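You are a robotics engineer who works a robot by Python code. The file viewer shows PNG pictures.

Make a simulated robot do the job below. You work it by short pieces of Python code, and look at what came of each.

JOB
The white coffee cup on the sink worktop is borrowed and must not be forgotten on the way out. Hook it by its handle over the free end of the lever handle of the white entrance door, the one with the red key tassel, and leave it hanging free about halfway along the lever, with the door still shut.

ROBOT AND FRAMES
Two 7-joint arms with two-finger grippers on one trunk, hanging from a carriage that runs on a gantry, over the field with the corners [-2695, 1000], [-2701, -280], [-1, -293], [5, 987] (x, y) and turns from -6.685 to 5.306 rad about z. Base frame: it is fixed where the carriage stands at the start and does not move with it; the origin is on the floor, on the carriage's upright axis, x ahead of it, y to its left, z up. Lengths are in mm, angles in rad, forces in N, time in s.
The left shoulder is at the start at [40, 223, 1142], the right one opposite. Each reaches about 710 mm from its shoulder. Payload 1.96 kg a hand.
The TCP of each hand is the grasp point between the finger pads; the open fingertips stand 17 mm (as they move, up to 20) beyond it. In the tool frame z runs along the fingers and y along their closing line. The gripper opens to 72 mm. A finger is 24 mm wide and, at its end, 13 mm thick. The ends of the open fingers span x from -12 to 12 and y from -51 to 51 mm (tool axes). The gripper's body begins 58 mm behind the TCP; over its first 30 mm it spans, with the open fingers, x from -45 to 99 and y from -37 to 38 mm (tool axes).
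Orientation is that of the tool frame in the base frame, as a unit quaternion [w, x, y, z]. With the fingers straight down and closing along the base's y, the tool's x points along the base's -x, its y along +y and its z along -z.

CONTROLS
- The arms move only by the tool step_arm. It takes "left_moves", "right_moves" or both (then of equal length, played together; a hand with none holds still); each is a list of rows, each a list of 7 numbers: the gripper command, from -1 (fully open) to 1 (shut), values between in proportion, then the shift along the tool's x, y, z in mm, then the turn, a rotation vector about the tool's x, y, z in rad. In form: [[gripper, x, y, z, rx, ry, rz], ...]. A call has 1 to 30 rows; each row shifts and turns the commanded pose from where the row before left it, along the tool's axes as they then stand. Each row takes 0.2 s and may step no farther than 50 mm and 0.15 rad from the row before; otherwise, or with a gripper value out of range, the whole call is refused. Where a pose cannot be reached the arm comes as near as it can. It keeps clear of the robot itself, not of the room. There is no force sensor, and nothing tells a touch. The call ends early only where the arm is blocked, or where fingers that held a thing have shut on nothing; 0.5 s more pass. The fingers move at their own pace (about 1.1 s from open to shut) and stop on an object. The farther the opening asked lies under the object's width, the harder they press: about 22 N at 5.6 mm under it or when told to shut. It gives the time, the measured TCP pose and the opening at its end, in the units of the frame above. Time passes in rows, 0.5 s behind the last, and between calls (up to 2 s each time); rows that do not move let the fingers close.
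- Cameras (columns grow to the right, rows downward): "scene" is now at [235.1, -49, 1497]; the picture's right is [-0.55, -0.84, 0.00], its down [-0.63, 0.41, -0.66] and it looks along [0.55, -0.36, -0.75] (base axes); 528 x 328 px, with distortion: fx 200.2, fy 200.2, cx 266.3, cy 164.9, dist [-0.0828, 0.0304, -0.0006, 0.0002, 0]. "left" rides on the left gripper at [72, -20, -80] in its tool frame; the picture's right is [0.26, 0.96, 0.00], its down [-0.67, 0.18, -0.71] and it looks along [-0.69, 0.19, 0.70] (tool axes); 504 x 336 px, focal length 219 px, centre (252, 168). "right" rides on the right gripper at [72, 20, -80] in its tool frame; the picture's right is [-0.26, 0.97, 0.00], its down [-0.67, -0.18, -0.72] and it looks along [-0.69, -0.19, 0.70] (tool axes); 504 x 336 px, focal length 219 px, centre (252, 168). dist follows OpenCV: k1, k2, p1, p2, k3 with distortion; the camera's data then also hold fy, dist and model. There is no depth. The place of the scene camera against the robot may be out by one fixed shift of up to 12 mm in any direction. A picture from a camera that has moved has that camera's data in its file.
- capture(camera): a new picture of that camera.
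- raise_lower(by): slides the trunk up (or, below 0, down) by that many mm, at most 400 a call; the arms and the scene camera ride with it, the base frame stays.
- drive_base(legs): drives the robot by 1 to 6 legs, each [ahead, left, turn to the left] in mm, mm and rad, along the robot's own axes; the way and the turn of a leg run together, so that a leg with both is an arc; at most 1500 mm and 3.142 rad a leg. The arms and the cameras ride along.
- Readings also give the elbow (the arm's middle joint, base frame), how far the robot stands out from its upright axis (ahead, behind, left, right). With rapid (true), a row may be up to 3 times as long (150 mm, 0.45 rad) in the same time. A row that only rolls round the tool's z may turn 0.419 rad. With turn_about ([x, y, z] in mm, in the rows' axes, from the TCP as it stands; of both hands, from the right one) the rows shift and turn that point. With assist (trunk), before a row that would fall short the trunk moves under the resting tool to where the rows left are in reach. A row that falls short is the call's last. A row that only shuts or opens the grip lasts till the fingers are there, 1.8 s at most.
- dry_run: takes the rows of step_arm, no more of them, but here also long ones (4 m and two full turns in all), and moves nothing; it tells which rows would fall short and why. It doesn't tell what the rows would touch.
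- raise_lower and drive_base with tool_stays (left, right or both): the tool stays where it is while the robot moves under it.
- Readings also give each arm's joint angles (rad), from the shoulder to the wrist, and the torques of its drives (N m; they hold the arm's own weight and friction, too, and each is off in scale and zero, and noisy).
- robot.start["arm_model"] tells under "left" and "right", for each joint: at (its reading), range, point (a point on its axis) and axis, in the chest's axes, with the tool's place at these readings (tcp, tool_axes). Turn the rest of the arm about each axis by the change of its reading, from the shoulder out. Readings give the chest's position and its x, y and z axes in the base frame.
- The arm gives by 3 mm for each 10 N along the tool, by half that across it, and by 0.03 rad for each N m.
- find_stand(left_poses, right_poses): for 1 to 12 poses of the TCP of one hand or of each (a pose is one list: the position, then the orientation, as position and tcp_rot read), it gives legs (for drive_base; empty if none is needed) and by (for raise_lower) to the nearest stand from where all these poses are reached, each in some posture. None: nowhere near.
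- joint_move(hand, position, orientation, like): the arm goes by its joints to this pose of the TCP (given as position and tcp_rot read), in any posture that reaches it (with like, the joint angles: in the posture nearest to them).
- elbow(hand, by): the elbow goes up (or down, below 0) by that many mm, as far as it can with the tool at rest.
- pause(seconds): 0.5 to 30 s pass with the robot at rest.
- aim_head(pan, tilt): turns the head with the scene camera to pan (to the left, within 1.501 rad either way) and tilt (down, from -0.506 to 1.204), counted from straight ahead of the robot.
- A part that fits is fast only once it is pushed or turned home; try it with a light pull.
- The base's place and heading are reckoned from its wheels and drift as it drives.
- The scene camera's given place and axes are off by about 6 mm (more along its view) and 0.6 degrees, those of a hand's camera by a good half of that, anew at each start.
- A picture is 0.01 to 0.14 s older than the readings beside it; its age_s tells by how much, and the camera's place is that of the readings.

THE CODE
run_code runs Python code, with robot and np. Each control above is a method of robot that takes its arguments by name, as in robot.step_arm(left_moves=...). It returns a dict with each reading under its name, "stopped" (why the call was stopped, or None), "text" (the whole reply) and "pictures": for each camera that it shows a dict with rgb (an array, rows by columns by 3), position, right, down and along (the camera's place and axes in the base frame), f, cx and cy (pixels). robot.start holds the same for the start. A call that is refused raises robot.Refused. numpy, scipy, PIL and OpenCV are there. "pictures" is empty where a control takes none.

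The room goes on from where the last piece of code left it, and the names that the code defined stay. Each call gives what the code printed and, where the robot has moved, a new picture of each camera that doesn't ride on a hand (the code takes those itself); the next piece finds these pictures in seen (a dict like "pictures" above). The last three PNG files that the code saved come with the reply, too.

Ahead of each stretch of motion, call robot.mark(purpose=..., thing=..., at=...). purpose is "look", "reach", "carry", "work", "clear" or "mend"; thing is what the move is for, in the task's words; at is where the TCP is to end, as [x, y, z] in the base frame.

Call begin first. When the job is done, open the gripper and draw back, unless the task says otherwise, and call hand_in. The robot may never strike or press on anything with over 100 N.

Request:
begin()

```text
The code runs in /workdir/runs/start0.
clock: 0.0
left_position: [368.6, -7.9, 1167.9]
left_tcp_rot: [0.0, 0.0, 1.0, 0.001]
left_opening: 72.1
left_joint angles: [2.758, -0.211, 0.735, 1.335, 0.517, -1.356, 0.246]
left_joint torques: [9.39, 4.33, 0.13, -5.83, 0.01, -0.01, -0.07]
left_elbow: [155.9, 149.3, 1366.9]
right_position: [319.2, -388.4, 1246.2]
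right_tcp_rot: [-0.001, 0.0, 1.0, 0.0]
right_opening: 72.1
right_joint angles: [2.96, 0.213, -0.672, 1.283, -1.292, -1.623, 0.593]
right_joint torques: [7.81, -7.54, 0.57, -6.3, -0.09, -0.03, -0.05]
right_elbow: [104.5, -294.5, 1384.9]
trunk travel left (down, up): [-625.0, 215.0]
robot x, y, heading: [0.7, 0.6, 0.002]
stands out: [413.0, 94.0, 283.0, 474.0]
chest position: [0.8, 0.4, 1141.9]
chest axes: [[1.0, 0.0, 0.0], [0.0, 1.0, 0.0], [0.0, 0.0, 1.0]]
head pan, tilt: [-0.578, 0.855]
at 0 s; pictures: scene
```

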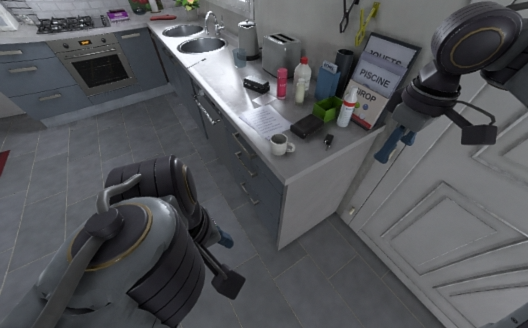

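```python
import numpy as np, cv2, json
from PIL import Image
s=robot.start
for k,v in s.items():
    if k not in('pictures','text'): print(k, v)
p=s['pictures']['scene']
print({k:v for k,v in p.items() if k!='rgb'})
Image.fromarray(p['rgb']).resize((1584,984),Image.LANCZOS).save('a.png')
```

```text
stopped None
clock 0.0
left_position [368.6, -7.9, 1167.9]
left_tcp_rot [0.0, 0.0, 1.0, 0.001]
left_opening 72.1
left_joint angles [2.758, -0.211, 0.735, 1.335, 0.517, -1.356, 0.246]
left_joint torques [9.39, 4.33, 0.13, -5.83, 0.01, -0.01, -0.07]
left_elbow [155.9, 149.3, 1366.9]
right_position [319.2, -388.4, 1246.2]
right_tcp_rot [-0.001, 0.0, 1.0, 0.0]
right_opening 72.1
right_joint angles [2.96, 0.213, -0.672, 1.283, -1.292, -1.623, 0.593]
right_joint torques [7.81, -7.54, 0.57, -6.3, -0.09, -0.03, -0.05]
right_elbow [104.5, -294.5, 1384.9]
trunk travel left (down, up) [-625.0, 215.0]
robot x, y, heading [0.7, 0.6, 0.002]
stands out [413.0, 94.0, 283.0, 474.0]
chest position [0.8, 0.4, 1141.9]
chest axes [[1.0, 0.0, 0.0], [0.0, 1.0, 0.0], [0.0, 0.0, 1.0]]
head pan, tilt [-0.578, 0.855]
arm_model {'left': {'at': [2.75797, -0.21188, 0.73409, 1.33553, 0.51714, -1.3556, 0.24557], 'range': [[-1.15192, 2.96706], [-0.40143, 2.56563], [-2.56563, 2.56563], [0.03491, 2.51327], [-1.46608, 1.46608], [-2.00713, 2.00713], [-3.00197, 3.00197]], 'point': [[40.0, 157.9, 0.0], [40.0, 222.7, 0.0], [68.6, 206.2, 70.9], [153.0, 149.7, 224.9], [302.3, 8.4, 214.1], [368.1, -8.1, 199.3], [368.0, -8.1, 144.3]], 'axis': [[0.0, -1.0, 0.0], [-0.9273, 0.0, 0.3742], [-0.3659, 0.2102, -0.9066], [0.6796, 0.7259, -0.106], [0.2076, -0.0518, 0.9768], [-0.2428, -0.9701, 0.0002], [0.0005, 0.0001, 1.0]], 'slides': [False, False, False, False, False, False, False], 'tcp': [368.0, -8.1, 26.3], 'tool_axes': [[-1.0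, -0.0003, 0.0005], [-0.0003, 1.0, -0.0001], [-0.0005, -0.0001, -1.0]]}, 'right': {'at': [2.96008, 0.21223, -0.67248, 1.28229, -1.29224, -1.62246, 0.59306], 'range': [[-1.15192, 2.96706], [-0.40143, 2.56563], [-2.56563, 2.56563], [0.03491, 2.51327], [-1.46608, 1.46608], [-2.00713, 2.00713], [-3.00197, 3.00197]], 'point': [[40.0, -157.9, 0.0], [40.0, -222.7, 0.0], [53.8, -239.2, 75.2], [106.7, -294.5, 243.1], [261.6, -426.6, 273.7], [319.1, -387.9, 277.3], [319.1, -387.9, 222.3]], 'axis': [[0.0, -1.0, 0.0], [0.9836, 0.0, -0.1806], [0.1765, -0.2107, 0.9615], [0.6425, 0.7647, 0.0496], [0.0429, 0.0288, -0.9987], [0.5589, -0.8292, 0.0001], [0.0001, -0.0001, -1.0]], 'slides': [False, False, False, False, False, False, False], 'tcp': [319.1, -387.9, 104.3], 'tool_axes': [[-1.0, -0.0001, -0.0001], [-0.0001, 1.0, -0.0001], [0.0001, -0.0001, -1.0]]}}
{'position': array([ 235.1,  -49. , 1497. ]), 'right': array([-0.5461, -0.8377,  0.    ]), 'down': array([-0.6319,  0.412 , -0.6565]), 'along': array([ 0.5499, -0.3585, -0.7543]), 'f': 200.2, 'cx': 266.3, 'cy': 164.9, 'fy': 200.2, 'dist': array([-0.0828,  0.0304, -0.0006,  0.0002,  0.    ]), 'model': 'radial', 'age_s': 0.048}
at 0 s; pictures: a.png
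```

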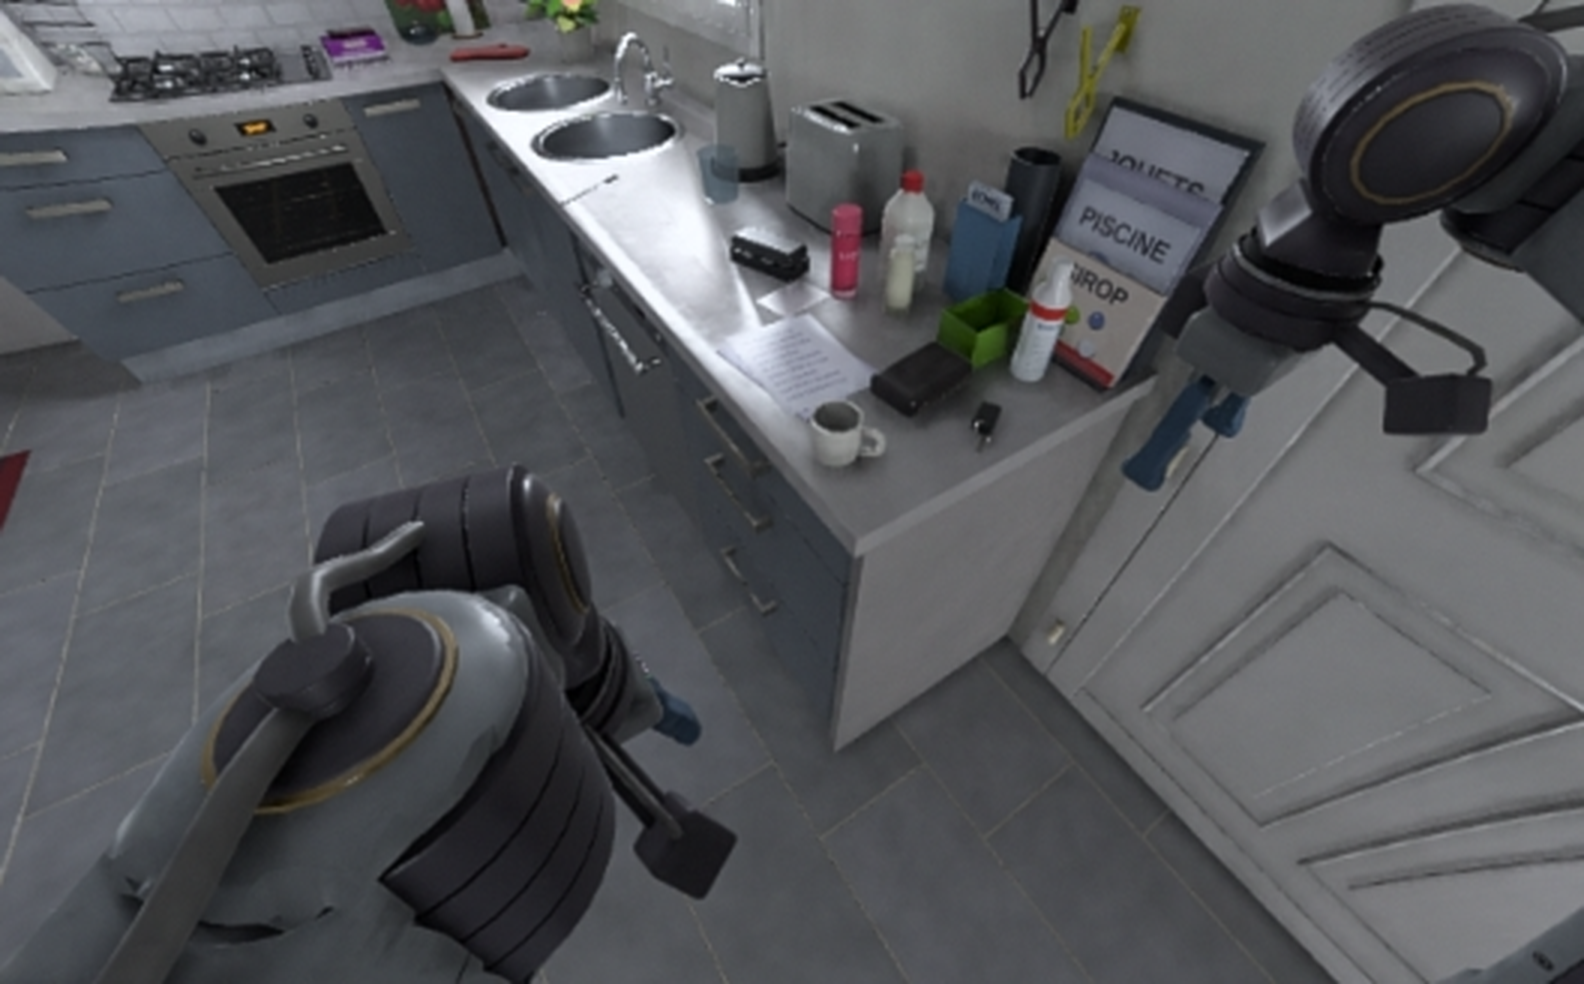

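```python
from scipy.spatial.transform import Rotation as Rot
def ray(p,u,v):
    K=np.array([[p['f'],0,p['cx']],[0,p.get('fy',p['f']),p['cy']],[0,0,1.]])
    d=p.get('dist',None)
    if d is not None:
        x,y=cv2.undistortPointsIter(np.array([[[u,v]]],float),K,np.array(d,float),None,None,(3,100,1e-9))[0,0]
    else: x,y=(u-p['cx'])/p['f'],(v-p['cy'])/p['f']
    r=np.array(p['right'])*x+np.array(p['down'])*y+np.array(p['along'])
    return np.array(p['position'],float), r/np.linalg.norm(r)
def hit(p,u,v,val,ax=2):
    o,r=ray(p,u,v); return o+r*(val-o[ax])/r[ax]
def proj(p,P):
    P=np.atleast_2d(np.array(P,float))-np.array(p['position'])
    c=np.stack([P@p['right'],P@p['down'],P@p['along']],1)
    x=c[:,0]/c[:,2];y=c[:,1]/c[:,2]
    d=p.get('dist',None)
    if d is not None:
        r2=x*x+y*y;k=1+d[0]*r2+d[1]*r2**2+d[4]*r2**3
        x,y=x*k+2*d[2]*x*y+d[3]*(r2+2*x*x),y*k+d[2]*(r2+2*y*y)+2*d[3]*x*y
    return np.stack([p['cx']+p['f']*x,p['cy']+p.get('fy',p['f'])*y],1)
def tri(obs):
    A=np.zeros((3,3));b=np.zeros(3);R=[ray(*o) for o in obs]
    for o,r in R:
        M=np.eye(3)-np.outer(r,r);A+=M;b+=M@o
    X=np.linalg.solve(A,b)
    return X,[round(float(np.linalg.norm(np.cross(X-o,r))),1) for o,r in R]
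def crop(p,u0,v0,u1,v1,k,name,pts=None,grid=10,gain=1.0):
    im=p['rgb'][v0:v1,u0:u1]
    im=np.clip(im.astype(float)*gain,0,255).astype(np.uint8)
    im=cv2.resize(im,None,fx=k,fy=k,interpolation=cv2.INTER_CUBIC).copy()
    if grid:
        for u in range((u0//grid+1)*grid,u1,grid):
            x=int((u-u0+.5)*k);cv2.line(im,(x,0),(x,8),(255,255,0),1);cv2.putText(im,str(u),(x-12,20),0,.4,(255,255,0),1)
        for v in range((v0//grid+1)*grid,v1,grid):
            y=int((v-v0+.5)*k);cv2.line(im,(0,y),(8,y),(255,255,0),1);cv2.putText(im,str(v),(10,y+4),0,.4,(255,255,0),1)
    if pts is not None:
        for u,v in pts: cv2.circle(im,(int((u-u0+.5)*k),int((v-v0+.5)*k)),1,(255,0,0),-1)
    Image.fromarray(im).save(name)
def full(p,name,k=3,gain=1.0,pts=None):
    h,w=p['rgb'].shape[:2];crop(p,0,0,w,h,k,name,grid=50,gain=gain,pts=pts)
S0=s['pictures']['scene']
L0=robot.capture(camera='left')['pictures']['left']
R0=robot.capture(camera='right')['pictures']['right']
full(L0,'l.png',2);full(R0,'r.png',2)
crop(S0,250,115,320,175,14,'a.png')
for uv in [(278,249),(336,212),(445,327)]: print(hit(S0,*uv,0))
for z in (860,880,900,920):
  print(z,[hit(S0,*uv,z).round() for uv in [(285,181),(385,125),(148,24),(278,152)]])
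```

```text
[ 594.07383087 -385.42619801    0.        ]
[ 573.89646054 -962.50688346    0.        ]
[-341.79691263 -953.49147989    0.        ]
860 [array([ 589., -368.,  860.]), array([  591., -1030.,   860.]), array([3459., -387.,  860.]), array([ 735., -437.,  860.])]
880 [array([ 578., -358.,  880.]), array([ 580., -999.,  880.]), array([3358., -376.,  880.]), array([ 719., -425.,  880.])]
900 [array([ 566., -348.,  900.]), array([ 568., -968.,  900.]), array([3257., -366.,  900.]), array([ 704., -413.,  900.])]
920 [array([ 555., -338.,  920.]), array([ 557., -937.,  920.]), array([3156., -355.,  920.]), array([ 688., -401.,  920.])]
at 0 s; pictures: l.png, r.png, a.png
```

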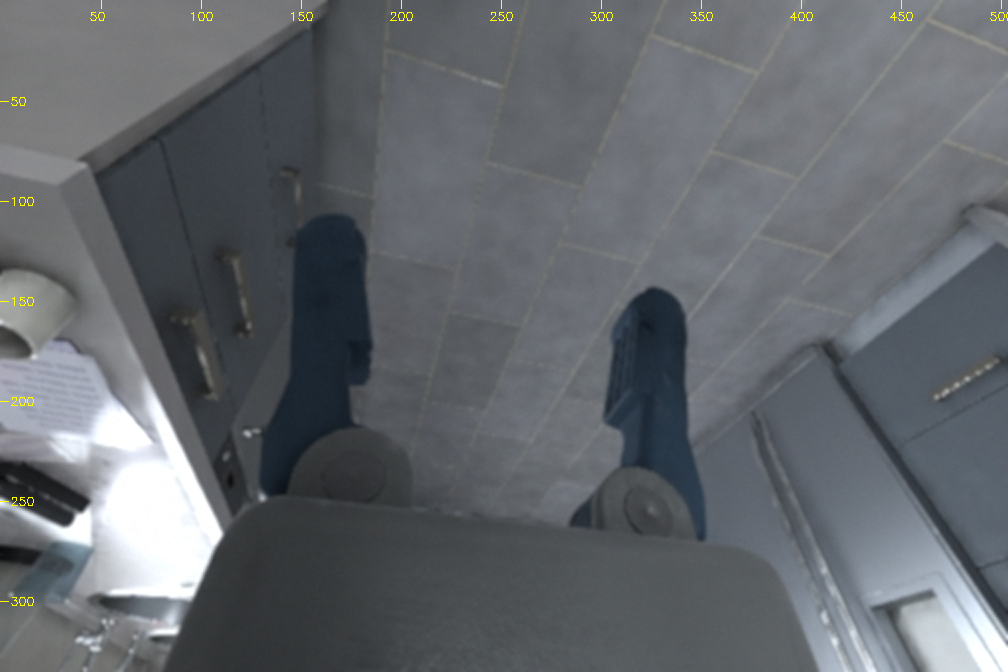

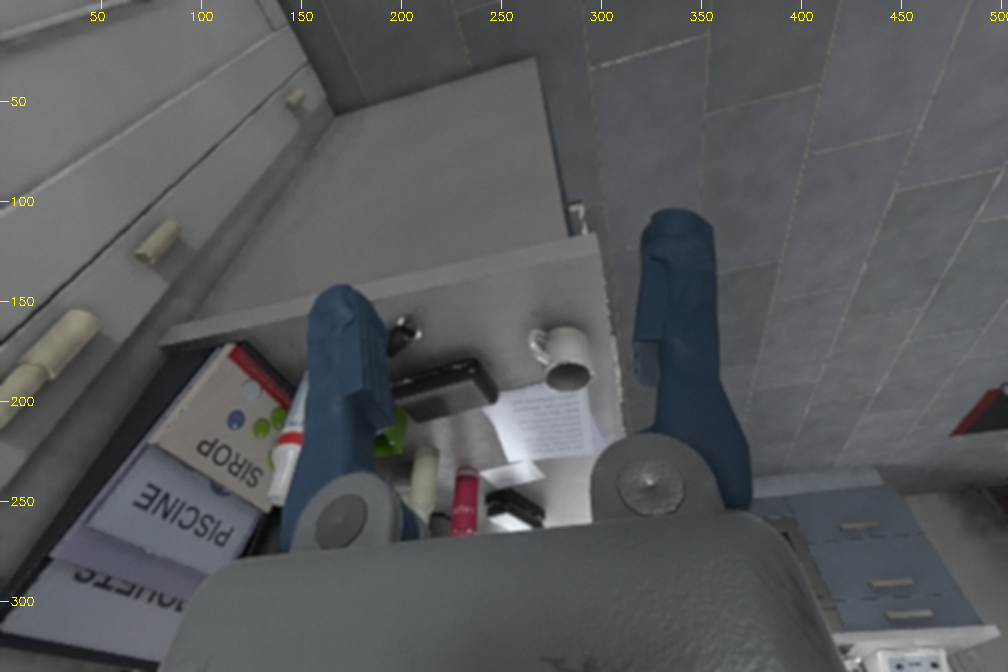

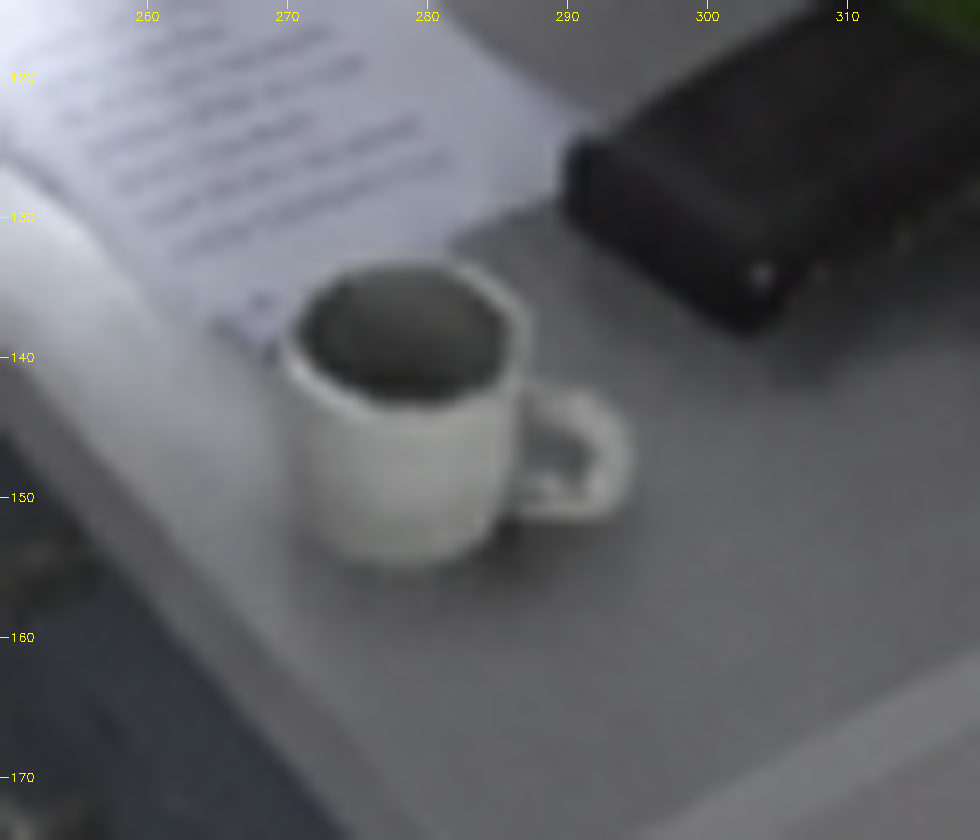

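```python
robot.mark(purpose="look",thing="lever handle of the white entrance door",at=[319,-388,1246])
r=robot.aim_head(pan=-1.5,tilt=0.5)
print(r['text'])
S1=robot.capture(camera='scene')['pictures']['scene']
print({k:v for k,v in S1.items() if k!='rgb'})
full(S1,'a.png')
crop(R0,250,150,310,205,16,'r.png')
```

```text
clock: 1.6
left_position: [368.6, -7.9, 1167.9]
left_tcp_rot: [0.0, 0.0, 1.0, 0.001]
left_opening: 72.1
left_joint angles: [2.758, -0.211, 0.735, 1.335, 0.517, -1.356, 0.246]
left_joint torques: [9.21, 4.57, -0.05, -6.17, -0.02, 0.03, -0.05]
left_elbow: [155.9, 149.3, 1366.9]
right_position: [319.2, -388.4, 1246.2]
right_tcp_rot: [-0.001, 0.0, 1.0, 0.0]
right_opening: 72.1
right_joint angles: [2.96, 0.213, -0.672, 1.283, -1.292, -1.623, 0.593]
right_joint torques: [7.83, -7.69, 0.81, -6.37, -0.11, -0.02, -0.11]
right_elbow: [104.5, -294.5, 1384.9]
trunk travel left (down, up): [-625.0, 215.0]
robot x, y, heading: [0.7, 0.6, 0.002]
stands out: [413.0, 94.0, 283.0, 474.0]
chest position: [0.8, 0.4, 1141.9]
chest axes: [[1.0, 0.0, 0.0], [0.0, 1.0, 0.0], [0.0, 0.0, 1.0]]
head pan, tilt: [-1.499, 0.497]
{'position': array([ 167.6, -106.5, 1532.4]), 'right': array([-0.9975, -0.0713,  0.    ]), 'down': array([-0.034 ,  0.4763, -0.8786]), 'along': array([ 0.0626, -0.8764, -0.4775]), 'f': 200.2, 'cx': 266.3, 'cy': 164.9, 'fy': 200.2, 'dist': array([-0.0828,  0.0304, -0.0006,  0.0002,  0.    ]), 'model': 'radial', 'age_s': 0.019}
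at 2 s; pictures: scene, a.png, r.png
```

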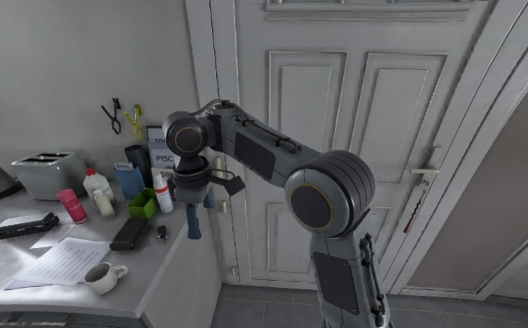

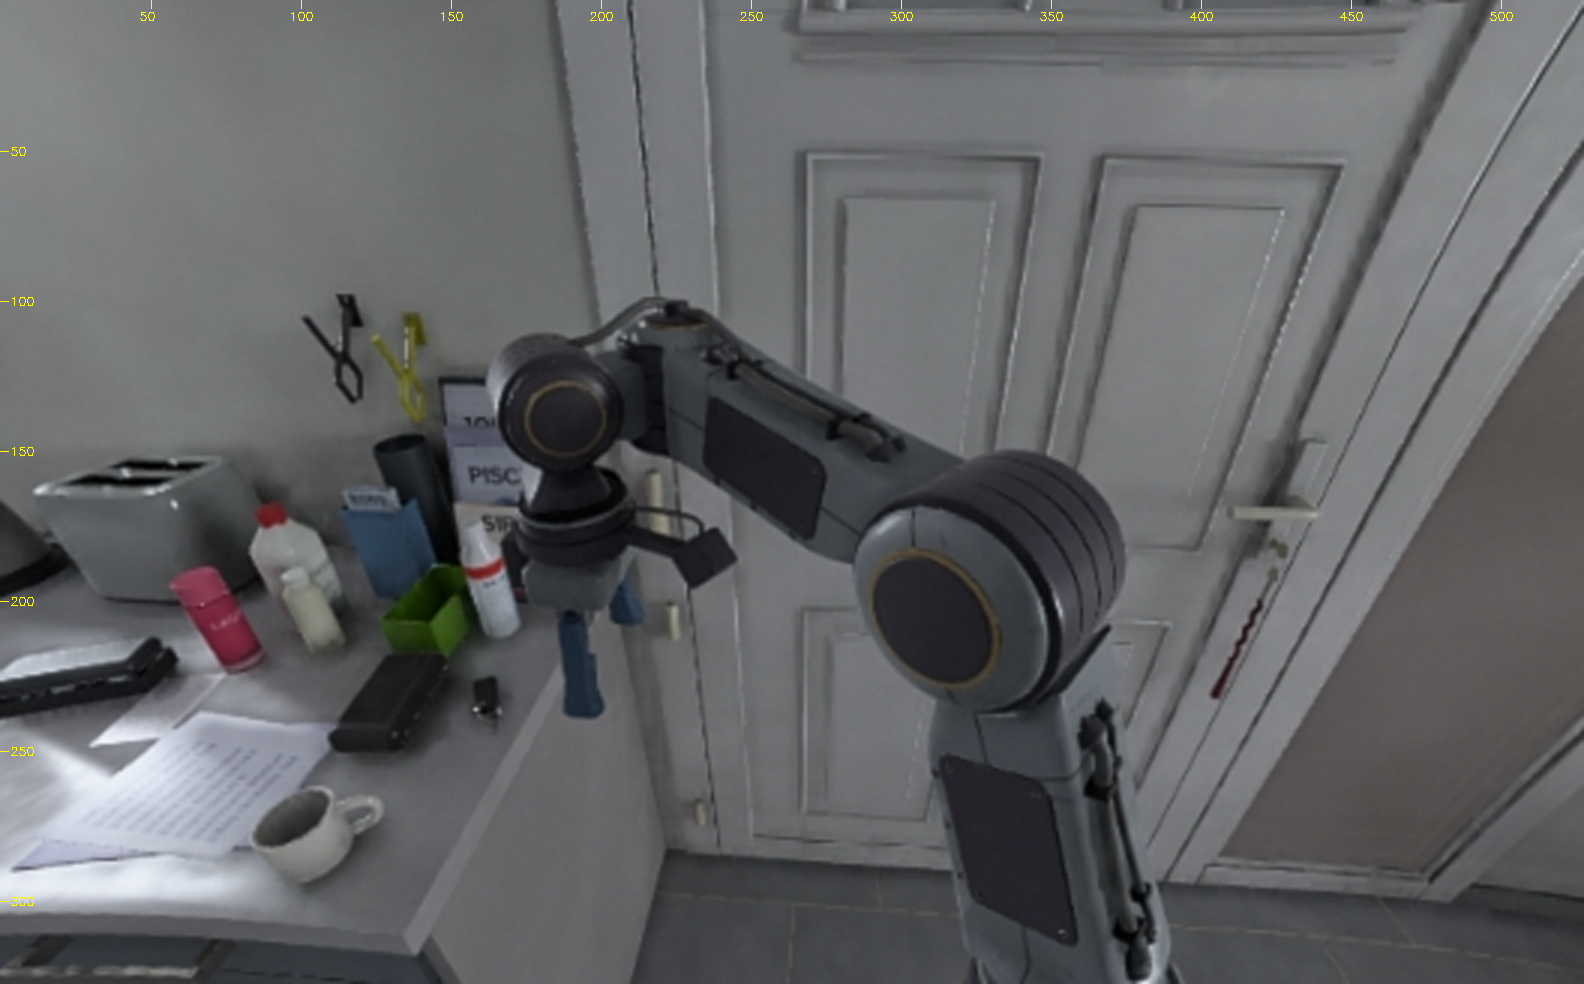

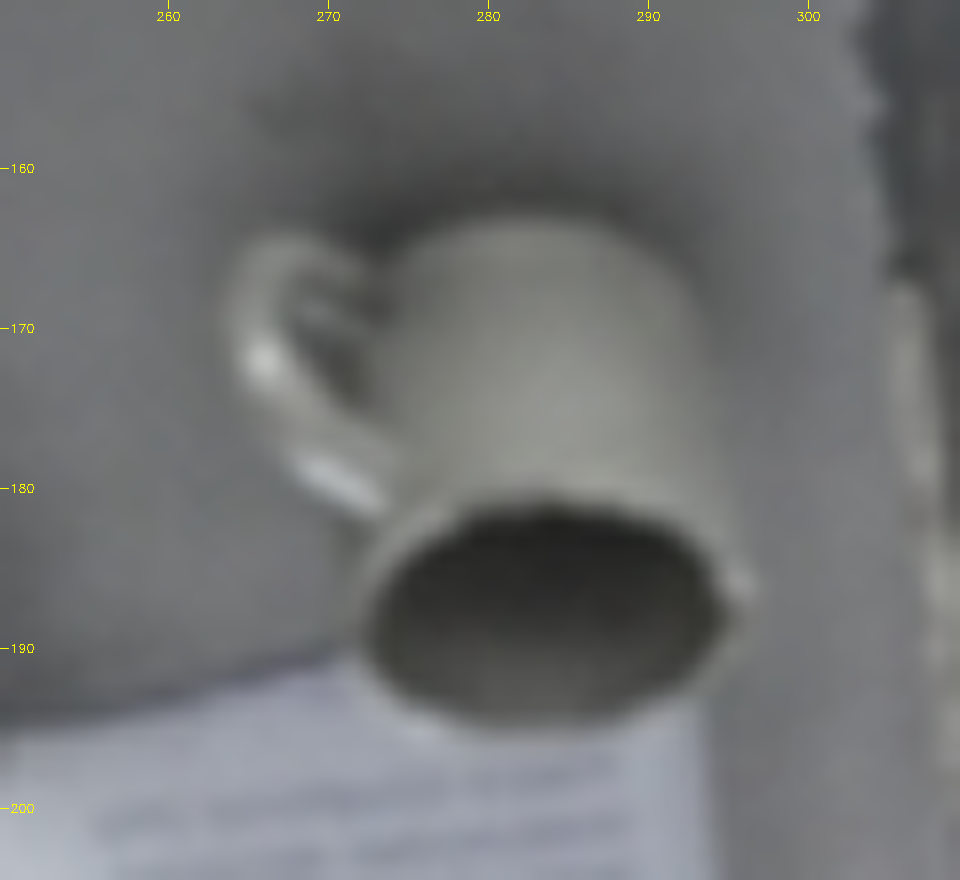

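```python
def avg(cam,n=6):
    ps=[robot.capture(camera=cam)['pictures'][cam] for _ in range(n)]
    p=dict(ps[-1]);p['rgb']=np.mean([q['rgb'].astype(float) for q in ps],0);return p
S1=avg('scene')
crop(S1,395,135,455,205,14,'a.png')
crop(S1,75,250,135,300,16,'b.png')
crop(L0,0,120,60,190,12,'l.png')
print(tri([(S0,278.4,138.3),(R0,283.7,188),(S1,97,272.5)]))
print(tri([(S0,285.5,180.5),(R0,299,122),(S1,134.5,312),(L0,30,92)]))
for uv in [(222,283),(300,289),(390,294),(478,300)]: print(hit(S1,*uv,0))
for y in (-860,-880,-900,-920,-950): print(hit(S1,409.5,170.5,y,1),hit(S1,438.5,171,y,1))
```

```text
(array([ 695.77579885, -408.10674943,  977.24934738]), [5.7, 9.1, 4.9])
(array([ 557.80231039, -344.09615753,  905.3839286 ]), [6.0, 10.4, 8.3, 4.4])
[ 575.78147296 -969.71614615    0.        ]
[ -27.49970786 -966.88584489    0.        ]
[-701.15125994 -961.12059192    0.        ]
[-1323.31800941  -961.92847989     0.        ]
[-390.98414082 -860.         1118.07823919] [-515.33635094 -860.         1120.30028239]
[-405.8105281  -880.         1107.08097945] [-533.46339409 -880.         1109.36200189]
[-420.63691538 -900.         1096.08371971] [-551.59043725 -900.         1098.4237214 ]
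[-435.46330266 -920.         1085.08645997] [-569.71748041 -920.         1087.4854409 ]
[-457.70288358 -950.         1068.59057035] [-596.90804514 -950.         1071.07802016]
at 2 s; pictures: a.png, b.png, l.png
```

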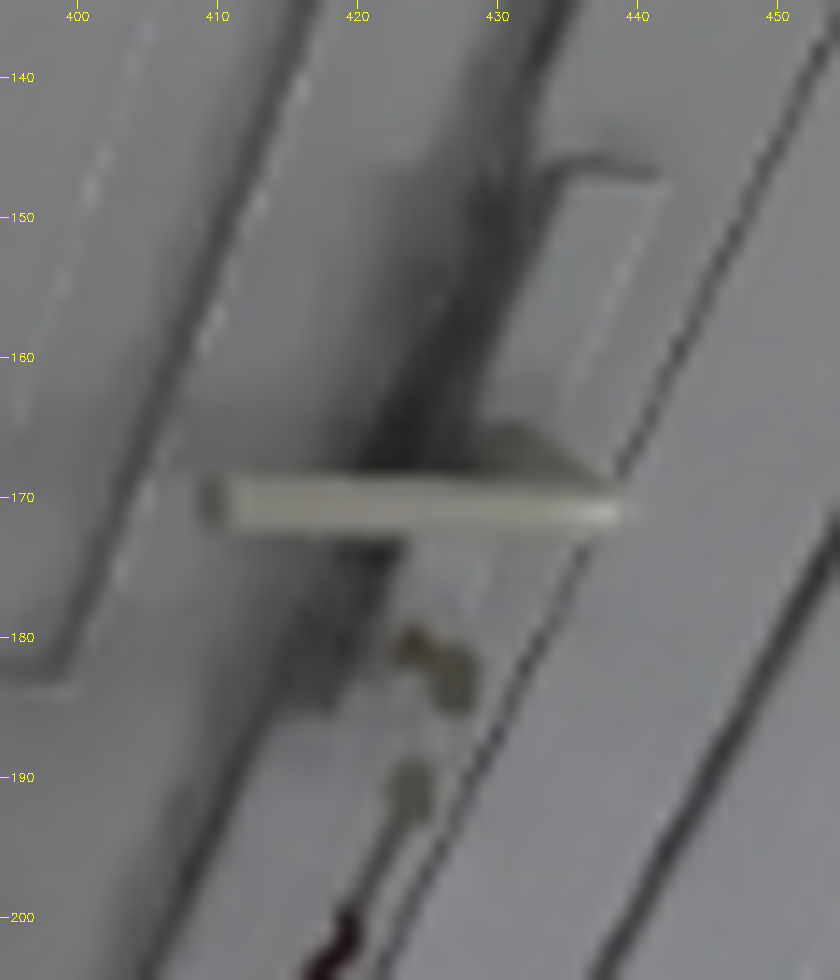

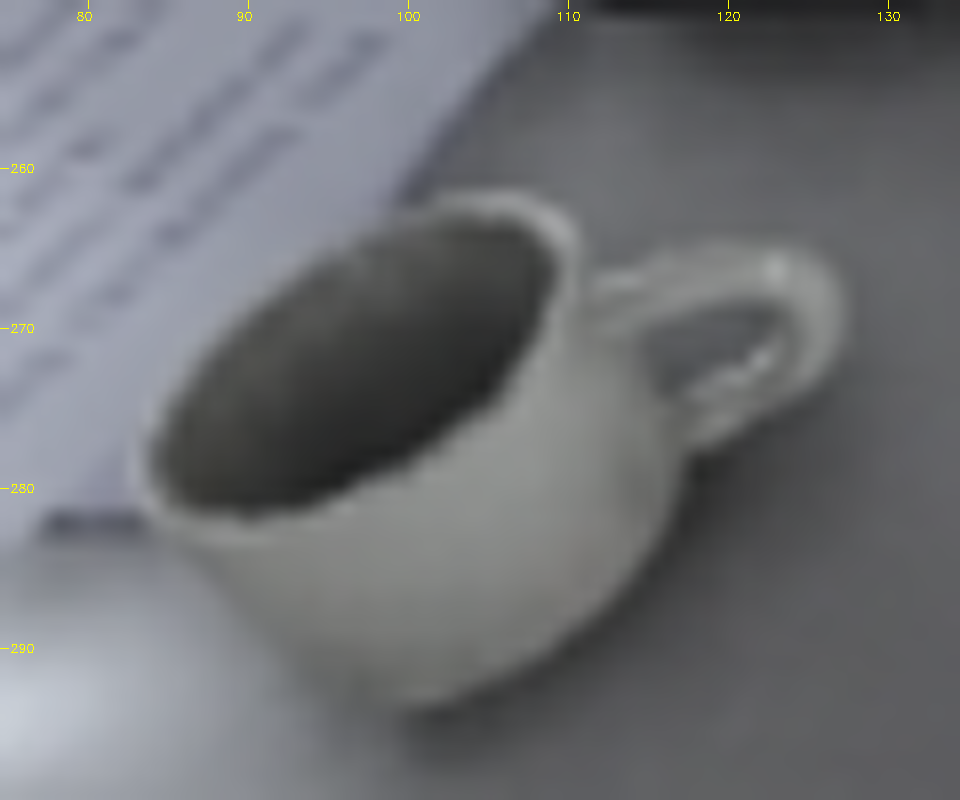

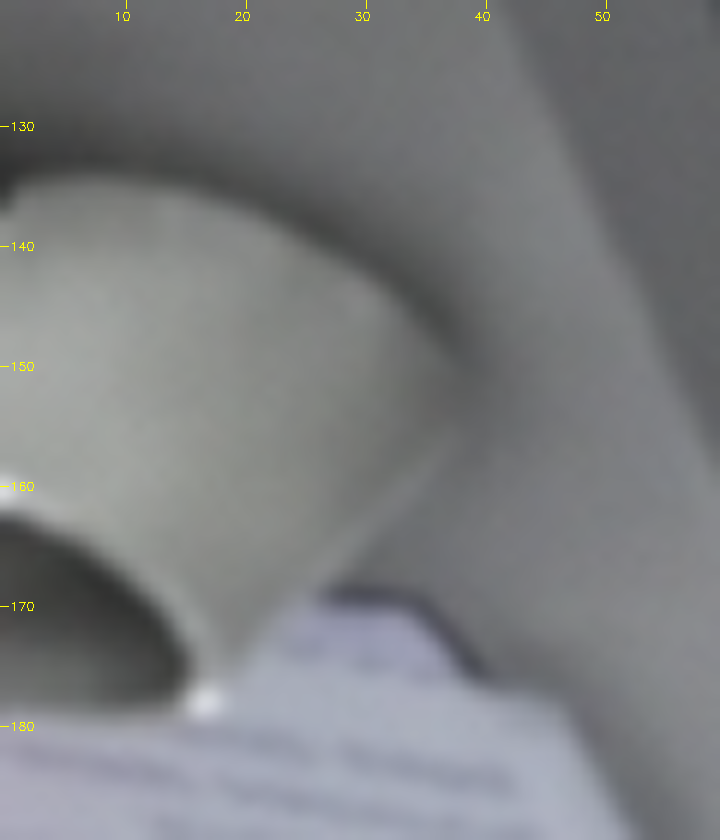

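```python
from scipy.optimize import least_squares
AM=s['arm_model']
def fk(hand,q,allp=False):
    m=AM[hand];R=np.eye(3);t=np.zeros(3);pts=[]
    for i in range(7):
        p=np.array(m['point'][i]);a=np.array(m['axis'][i]);a=a/np.linalg.norm(a)
        pts.append(R@p+t)
        Ri=Rot.from_rotvec(a*(q[i]-m['at'][i])).as_matrix()
        t=t+R@(p-Ri@p);R=R@Ri
    P=R@np.array(m['tcp'])+t;M=R@np.array(m['tool_axes']).T
    return (P,M,pts) if allp else (P,M)
def Rz(a): return Rot.from_rotvec([0,0,a]).as_matrix()
def q2R(q): return Rot.from_quat([q[1],q[2],q[3],q[0]]).as_matrix()
def R2q(R):
    q=Rot.from_matrix(R).as_quat();return [float(q[3]),float(q[0]),float(q[1]),float(q[2])]
def ik(hand,P,M,base,q0,zc=1142,w=3):
    B=Rz(base[2]);Pl=B.T@(np.array(P,float)-[base[0],base[1],zc]);Ml=B.T@M
    rg=np.array(AM[hand]['range']);q0=np.clip(q0,rg[:,0]+1e-3,rg[:,1]-1e-3)
    mid=rg.mean(1);hw=(rg[:,1]-rg[:,0])/2
    def f(q):
        p,m=fk(hand,q);return np.r_[p-Pl,300*Rot.from_matrix(m@Ml.T).as_rotvec(),w*(q-q0),0.6*((q-mid)/hw)**4]
    r=least_squares(f,q0,bounds=(rg[:,0],rg[:,1]))
    return r.x,np.linalg.norm(r.fun[:6])
def down(az):
    x=np.array([np.cos(az),np.sin(az),0]);z=np.array([0,0,-1.]);return np.stack([x,np.cross(z,x),z],1)
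def hang(t): return Rot.from_rotvec([-t,0,0]).as_matrix()@down(-np.pi/2)
print(hang(1.2).round(2))
def track(hand,wps,n=10):
    q=np.array(AM[hand]['at'])
    for (P0,M0,b0),(P1,M1,b1) in zip(wps[:-1],wps[1:]):
        # interpolate in the robot's frame
        l0=Rz(b0[2]).T@(np.array(P0)-[b0[0],b0[1],0]);l1=Rz(b1[2]).T@(np.array(P1)-[b1[0],b1[1],0])
        m0=Rz(b0[2]).T@M0;m1=Rz(b1[2]).T@M1
        rv=Rot.from_matrix(m1@m0.T).as_rotvec();em=0
        for t in np.linspace(0,1,n+1)[1:]:
            q,e=ik(hand,l0+(l1-l0)*t,Rot.from_rotvec(rv*t).as_matrix()@m0,(0,0,0),q);em=max(em,e)
        print(np.round(P1),q.round(2),round(em,1),'elbow',(Rz(b1[2])@fk(hand,q,True)[2][3]+[b1[0],b1[1],1142]).round())
Mg=down(np.radians(-117));Pg=[696,-408,955]
for hand,b,b2 in (('left',(-10,-280,-1.4),(-560,-280,-1.57)),('right',(-10,-280,1.0),(-250,-280,-1.3))):
    P,M=fk(hand,AM[hand]['at']);P=Rz(b[2])@P+[b[0],b[1],1142];M=Rz(b[2])@M
    print(hand,P.round())
    track(hand,[(P,M,b),([696,-408,1050],Mg,b),(Pg,Mg,b),([680,-408,1050],Mg,b),([-380,-880,1055],hang(1.2),b2),([-480,-880,1055],hang(1.2),b2),([-480,-780,1090],hang(1.2),b2)])
    print(robot.find_stand(**{hand+'_poses':[Pg+R2q(Mg),[696,-408,1060]+R2q(Mg)]})['text'])
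```

```text
[[ 0.   -1.    0.  ]
 [-0.36 -0.   -0.93]
 [ 0.93  0.   -0.36]]
left [  45. -644. 1168.]
[ 696 -408 1050] [ 2.41  0.91 -0.53  0.61  0.93 -1.35  0.59] 20.8 elbow [ 447. -361. 1237.]
[ 696 -408  955] [ 2.35  1.07 -0.27  0.75  0.89 -1.02  0.65] 0.0 elbow [ 462. -345. 1207.]
[ 680 -408 1050] [ 2.54  0.89 -0.49  0.76  1.06 -1.22  0.52] 0.0 elbow [ 442. -351. 1256.]
[-380 -880 1055] [2.06 0.53 0.91 1.63 0.51 0.65 2.51] 4.5 elbow [-224. -536. 1237.]
[-480 -880 1055] [1.92 0.25 1.13 1.45 0.77 0.73 2.65] 0.0 elbow [-296. -566. 1220.]
[-480 -780 1090] [1.83 0.37 1.58 1.87 1.47 0.93 3.  ] 5.3 elbow [-268. -564. 1206.]
legs: [[-1.4, -290.1, 0.0], [0.0, 0.0, -1.571]]
by: 0.0
right [ 489. -221. 1246.]
[ 696 -408 1050] [ 2.45  0.94 -0.95  0.61 -0.87 -1.37 -0.46] 0.1 elbow [ 440. -405. 1237.]
[ 696 -408  955] [ 2.17  0.96 -0.93  0.71 -0.89 -1.05 -0.47] 0.0 elbow [ 453. -389. 1203.]
[ 680 -408 1050] [ 2.5   0.84 -1.12  0.79 -0.97 -1.22 -0.41] 0.0 elbow [ 432. -393. 1259.]
[-380 -880 1055] [ 2.41 -0.4  -0.35  1.93  0.03  0.57 -2.54] 0.1 elbow [-315. -529. 1306.]
[-480 -880 1055] [ 2.4  -0.12 -0.58  1.96 -0.34  0.68 -2.96] 0.0 elbow [-387. -560. 1318.]
[-480 -780 1090] [ 2.6  -0.4  -0.72  2.39 -0.56  0.77 -3.  ] 14.2 elbow [-333. -495. 1343.]
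legs: [[-1.4, -290.1, 0.0], [0.0, 0.0, 1.047]]
by: 0.0
at 2 s; pictures: scene
```

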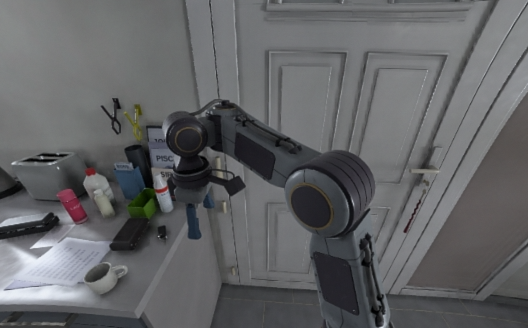

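```python
def legs_to(cur,wps):
    out=[];c=np.array(cur,float)
    for w in wps:
        w=np.array(w,float);th=w[2]-c[2];d=(Rz(c[2]+th/2).T@[w[0]-c[0],w[1]-c[1],0])[:2]
        if abs(th)>1e-6: d=d*(th/2)/np.sin(th/2)
        out.append([float(d[0]),float(d[1]),float(th)]);c=w
    return out
lg=legs_to([0.7,0.6,0.002],[(-28,-95,-0.523),(-22,-190,-1.047),(-8,-283,-1.571)]);print(lg)
robot.mark(purpose="reach",thing="white coffee cup",at=[696,-408,955])
r=robot.drive_base(legs=lg);print(r['text'])
S2=avg('scene');full(S2,'a.png')
L1=avg('left');full(L1,'l.png',2)
R1=avg('right');full(R1,'r.png',2)
```

```text
[[-3.1445981976892545, -100.9216964820949, -0.525], [72.21609099076856, -63.6870602166057, -0.5239999999999999], [94.53240862664114, -10.668560774554296, -0.524]]
clock: 6.5
left_position: [-16.4, -653.1, 1169.2]
left_tcp_rot: [0.0, 0.707, 0.708, 0.001]
left_opening: 72.1
left_joint angles: [2.758, -0.213, 0.733, 1.335, 0.517, -1.356, 0.246]
left_joint torques: [9.64, 5.08, 0.25, -5.9, 0.0, 0.07, -0.05]
left_elbow: [140.2, -436.5, 1366.2]
right_position: [-397.0, -602.4, 1246.4]
right_tcp_rot: [0.0, 0.707, 0.707, 0.0]
right_opening: 72.1
right_joint angles: [2.96, 0.213, -0.672, 1.283, -1.292, -1.621, 0.593]
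right_joint torques: [7.12, -8.04, 0.64, -6.57, -0.11, -0.04, -0.05]
right_elbow: [-303.1, -393.9, 1382.8]
trunk travel left (down, up): [-625.0, 215.0]
robot x, y, heading: [-9.3, -284.1, -1.57]
stands out: [413.0, 94.0, 283.0, 474.0]
chest position: [-10.5, -284.1, 1142.7]
chest axes: [[0.0007, -1.0, 0.0], [1.0, 0.0007, 0.0], [0.0, 0.0, 1.0]]
head pan, tilt: [-1.499, 0.497]
at 6 s; pictures: scene, a.png, l.png, r.png
```

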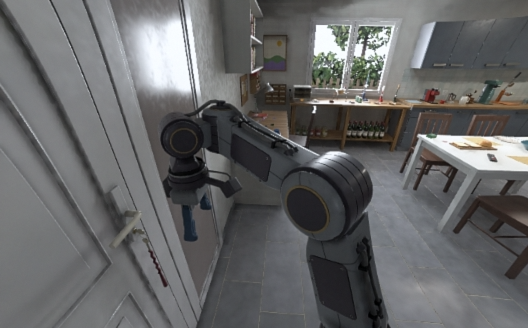

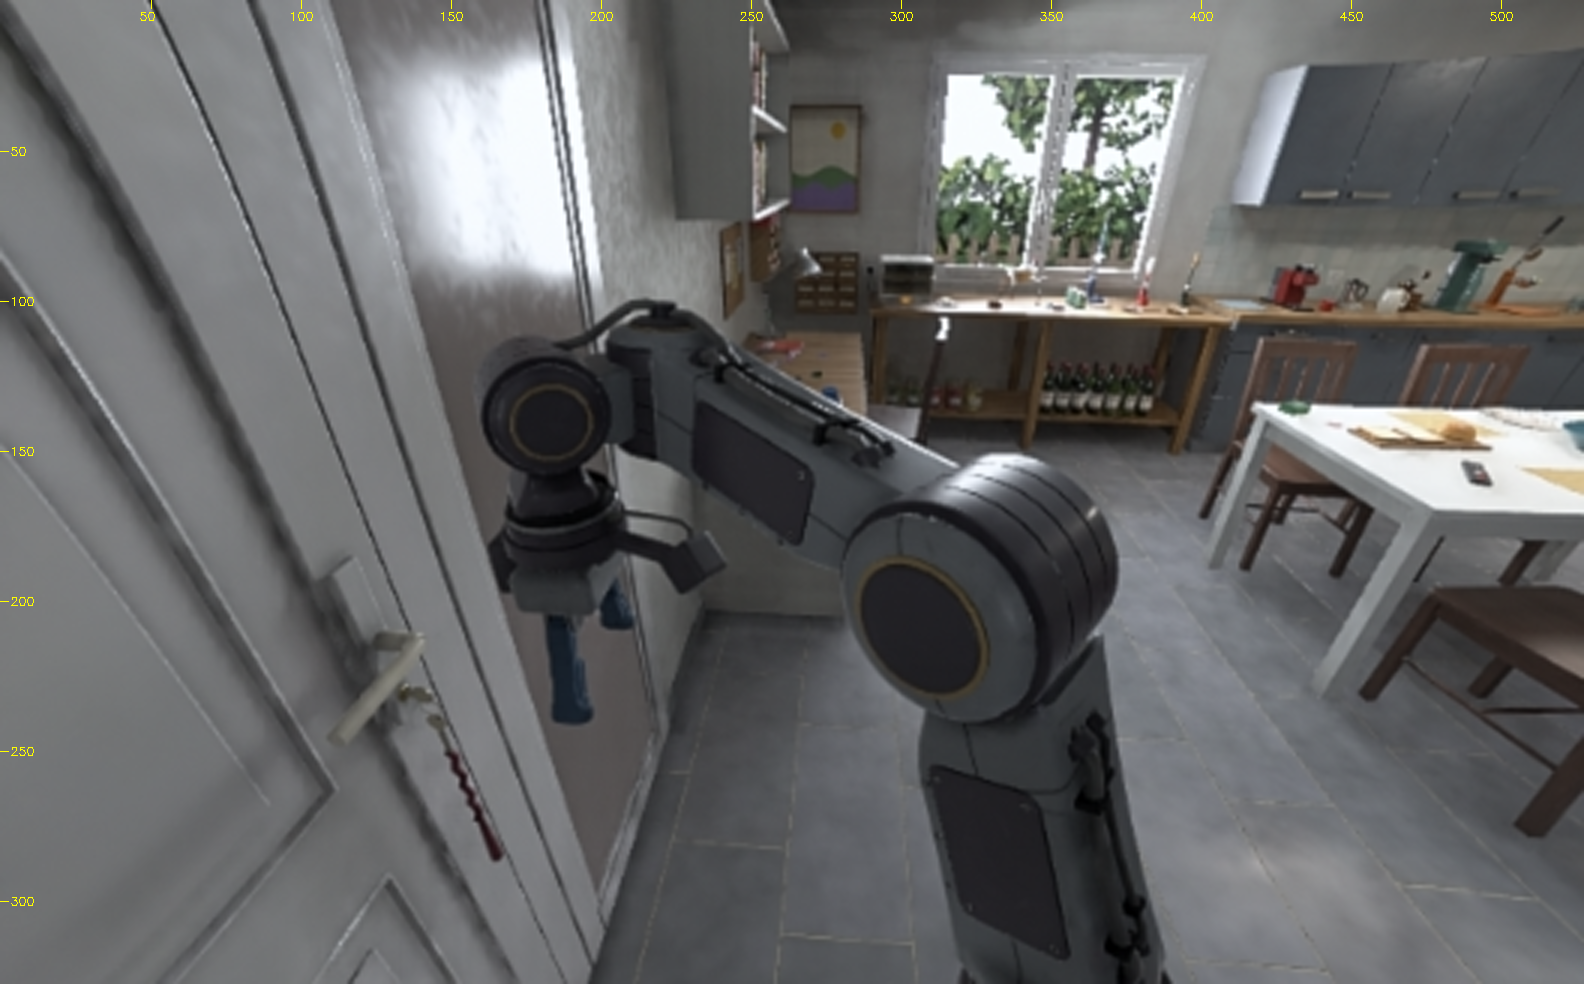

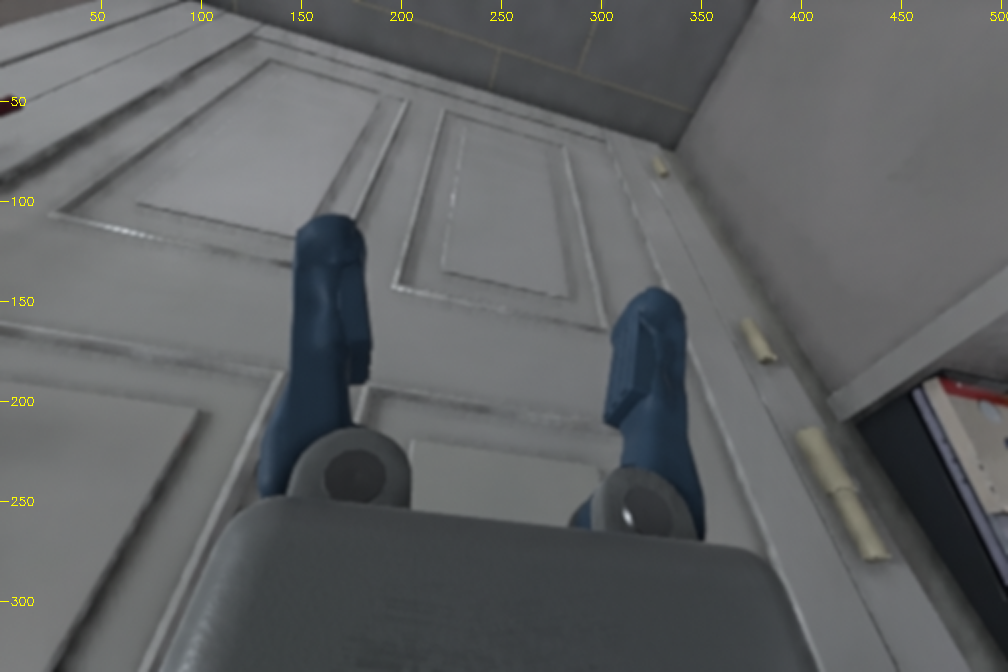

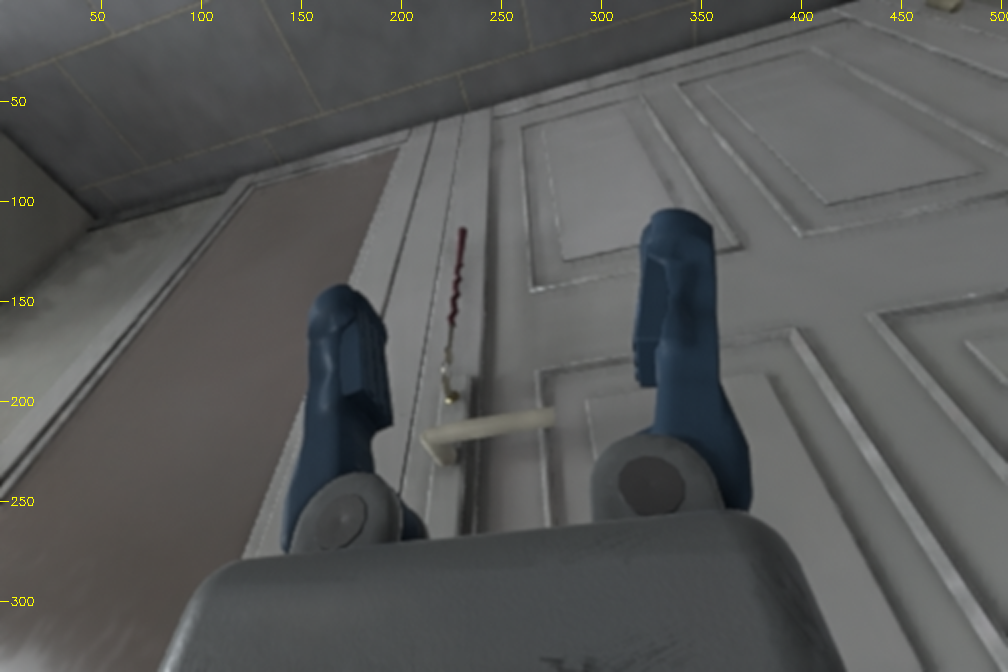

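```python
crop(S2,95,180,165,260,12,'a.png',gain=1.3)
crop(R1,200,180,290,245,14,'r.png',gain=1.5)
print(tri([(S1,409.7,170.4),(S2,112,245),(R1,276,207.5)]))
print(tri([(S1,437,170.6),(S2,139,215),(R1,213,218.5)]))
print(tri([(S1,399,182.7),(S2,111,263),(R1,268,185)]))
```

```text
(array([-428.63906252, -895.84809593, 1090.73715486]), [9.7, 7.6, 9.8])
(array([-560.03236931, -903.95005316, 1086.99038751]), [11.7, 3.4, 8.6])
(array([-450.1157279 , -962.82512403,  977.60956454]), [12.2, 5.0, 12.1])
at 6 s; pictures: a.png, r.png
```

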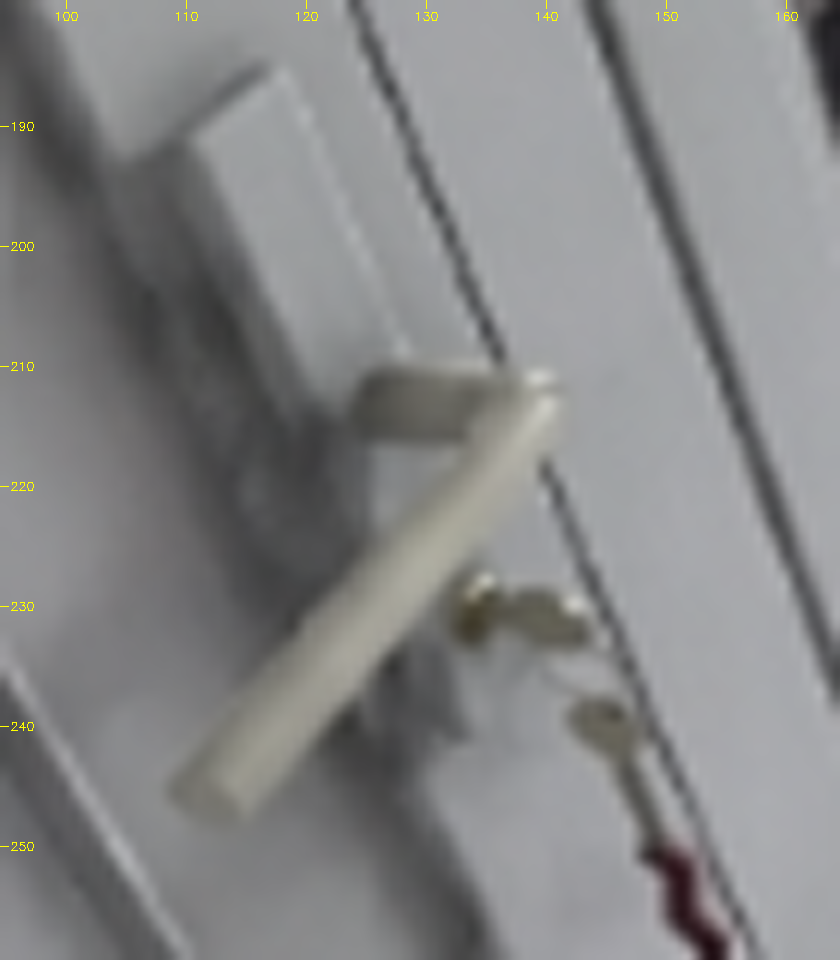

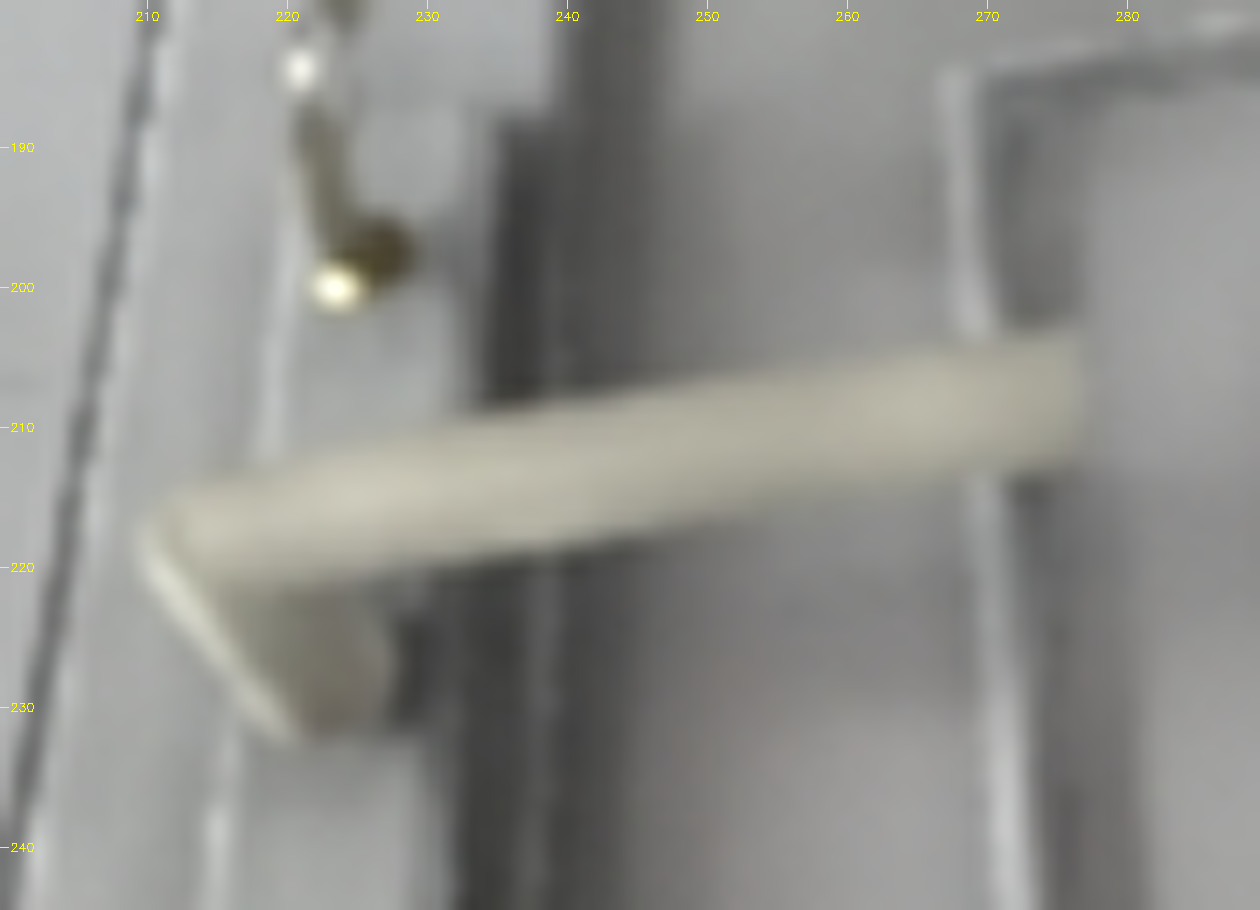

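```python
from scipy.interpolate import CubicSpline, PchipInterpolator
from scipy.spatial.transform import RotationSpline
ST={'r':r}
def cur():
    r=ST['r'];return np.array(r['left_position'],float),q2R(r['left_tcp_rot'])
def path(wps,start=None,v=42,w=0.13,nmin=3):
    P0,M0=start or cur()
    Ps=np.array([P0]+[p for p,m in wps],float);Ms=Rot.from_matrix([M0]+[m for p,m in wps])
    d=[max(np.linalg.norm(Ps[i+1]-Ps[i])/v,(Ms[i].inv()*Ms[i+1]).magnitude()/w,1e-3) for i in range(len(wps))]
    T=np.r_[0,np.cumsum(d)]
    cs=CubicSpline(T,Ps,bc_type='natural')
    from scipy.spatial.transform import Slerp
    sl=Slerp(T,Ms)
    n=max(nmin,int(np.ceil(T[-1]+2)))
    sp=np.minimum(1,np.minimum(np.arange(1,n+1),np.arange(n,0,-1))/3.);t=np.minimum(np.cumsum(sp)/sp.sum()*T[-1],T[-1])
    return [(P0,M0)]+[(cs(x),sl(x).as_matrix()) for x in t]
def rows(ps,g):
    out=[]
    for i,((p0,m0),(p1,m1)) in enumerate(zip(ps[:-1],ps[1:])):
        out.append([float(g)]+[float(x) for x in m0.T@(p1-p0)]+[float(x) for x in Rot.from_matrix(m0.T@m1).as_rotvec()])
    return out
def rep(r):
    for k in ('stopped','clock','left_position','left_tcp_rot','left_opening','left_joint angles','left_joint torques','left_elbow','chest position','robot x, y, heading'): print(k,r.get(k))
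def go(wps,g,**k):
    rw=rows(path(wps,**k),g);r=robot.step_arm(left_moves=rw);ST['r']=r;ST['cmd']=wps[-1];rep(r)
    P,M=cur();print('err',(P-wps[-1][0]).round(1),Rot.from_matrix(M@wps[-1][1].T).as_rotvec().round(4),len(rw));return r
D=lambda a:down(np.radians(a))
wp=[(np.array([290,-640,1115.]),D(135)),(np.array([530,-490,1060.]),D(170))]
rw=rows(path(wp+[(np.array([630,-430,1035.]),D(190))]),-1);print(len(rw))
rw+=rows([(np.array([630,-430,1035.]),D(190)),(np.array([696,-408,1020.]),D(243)),(np.array([696,-408,950.]),D(243))],-1)
print(robot.dry_run(left_moves=rw)['text'])
```

```text
20
every row is in reach
at 6 s; pictures: scene
```

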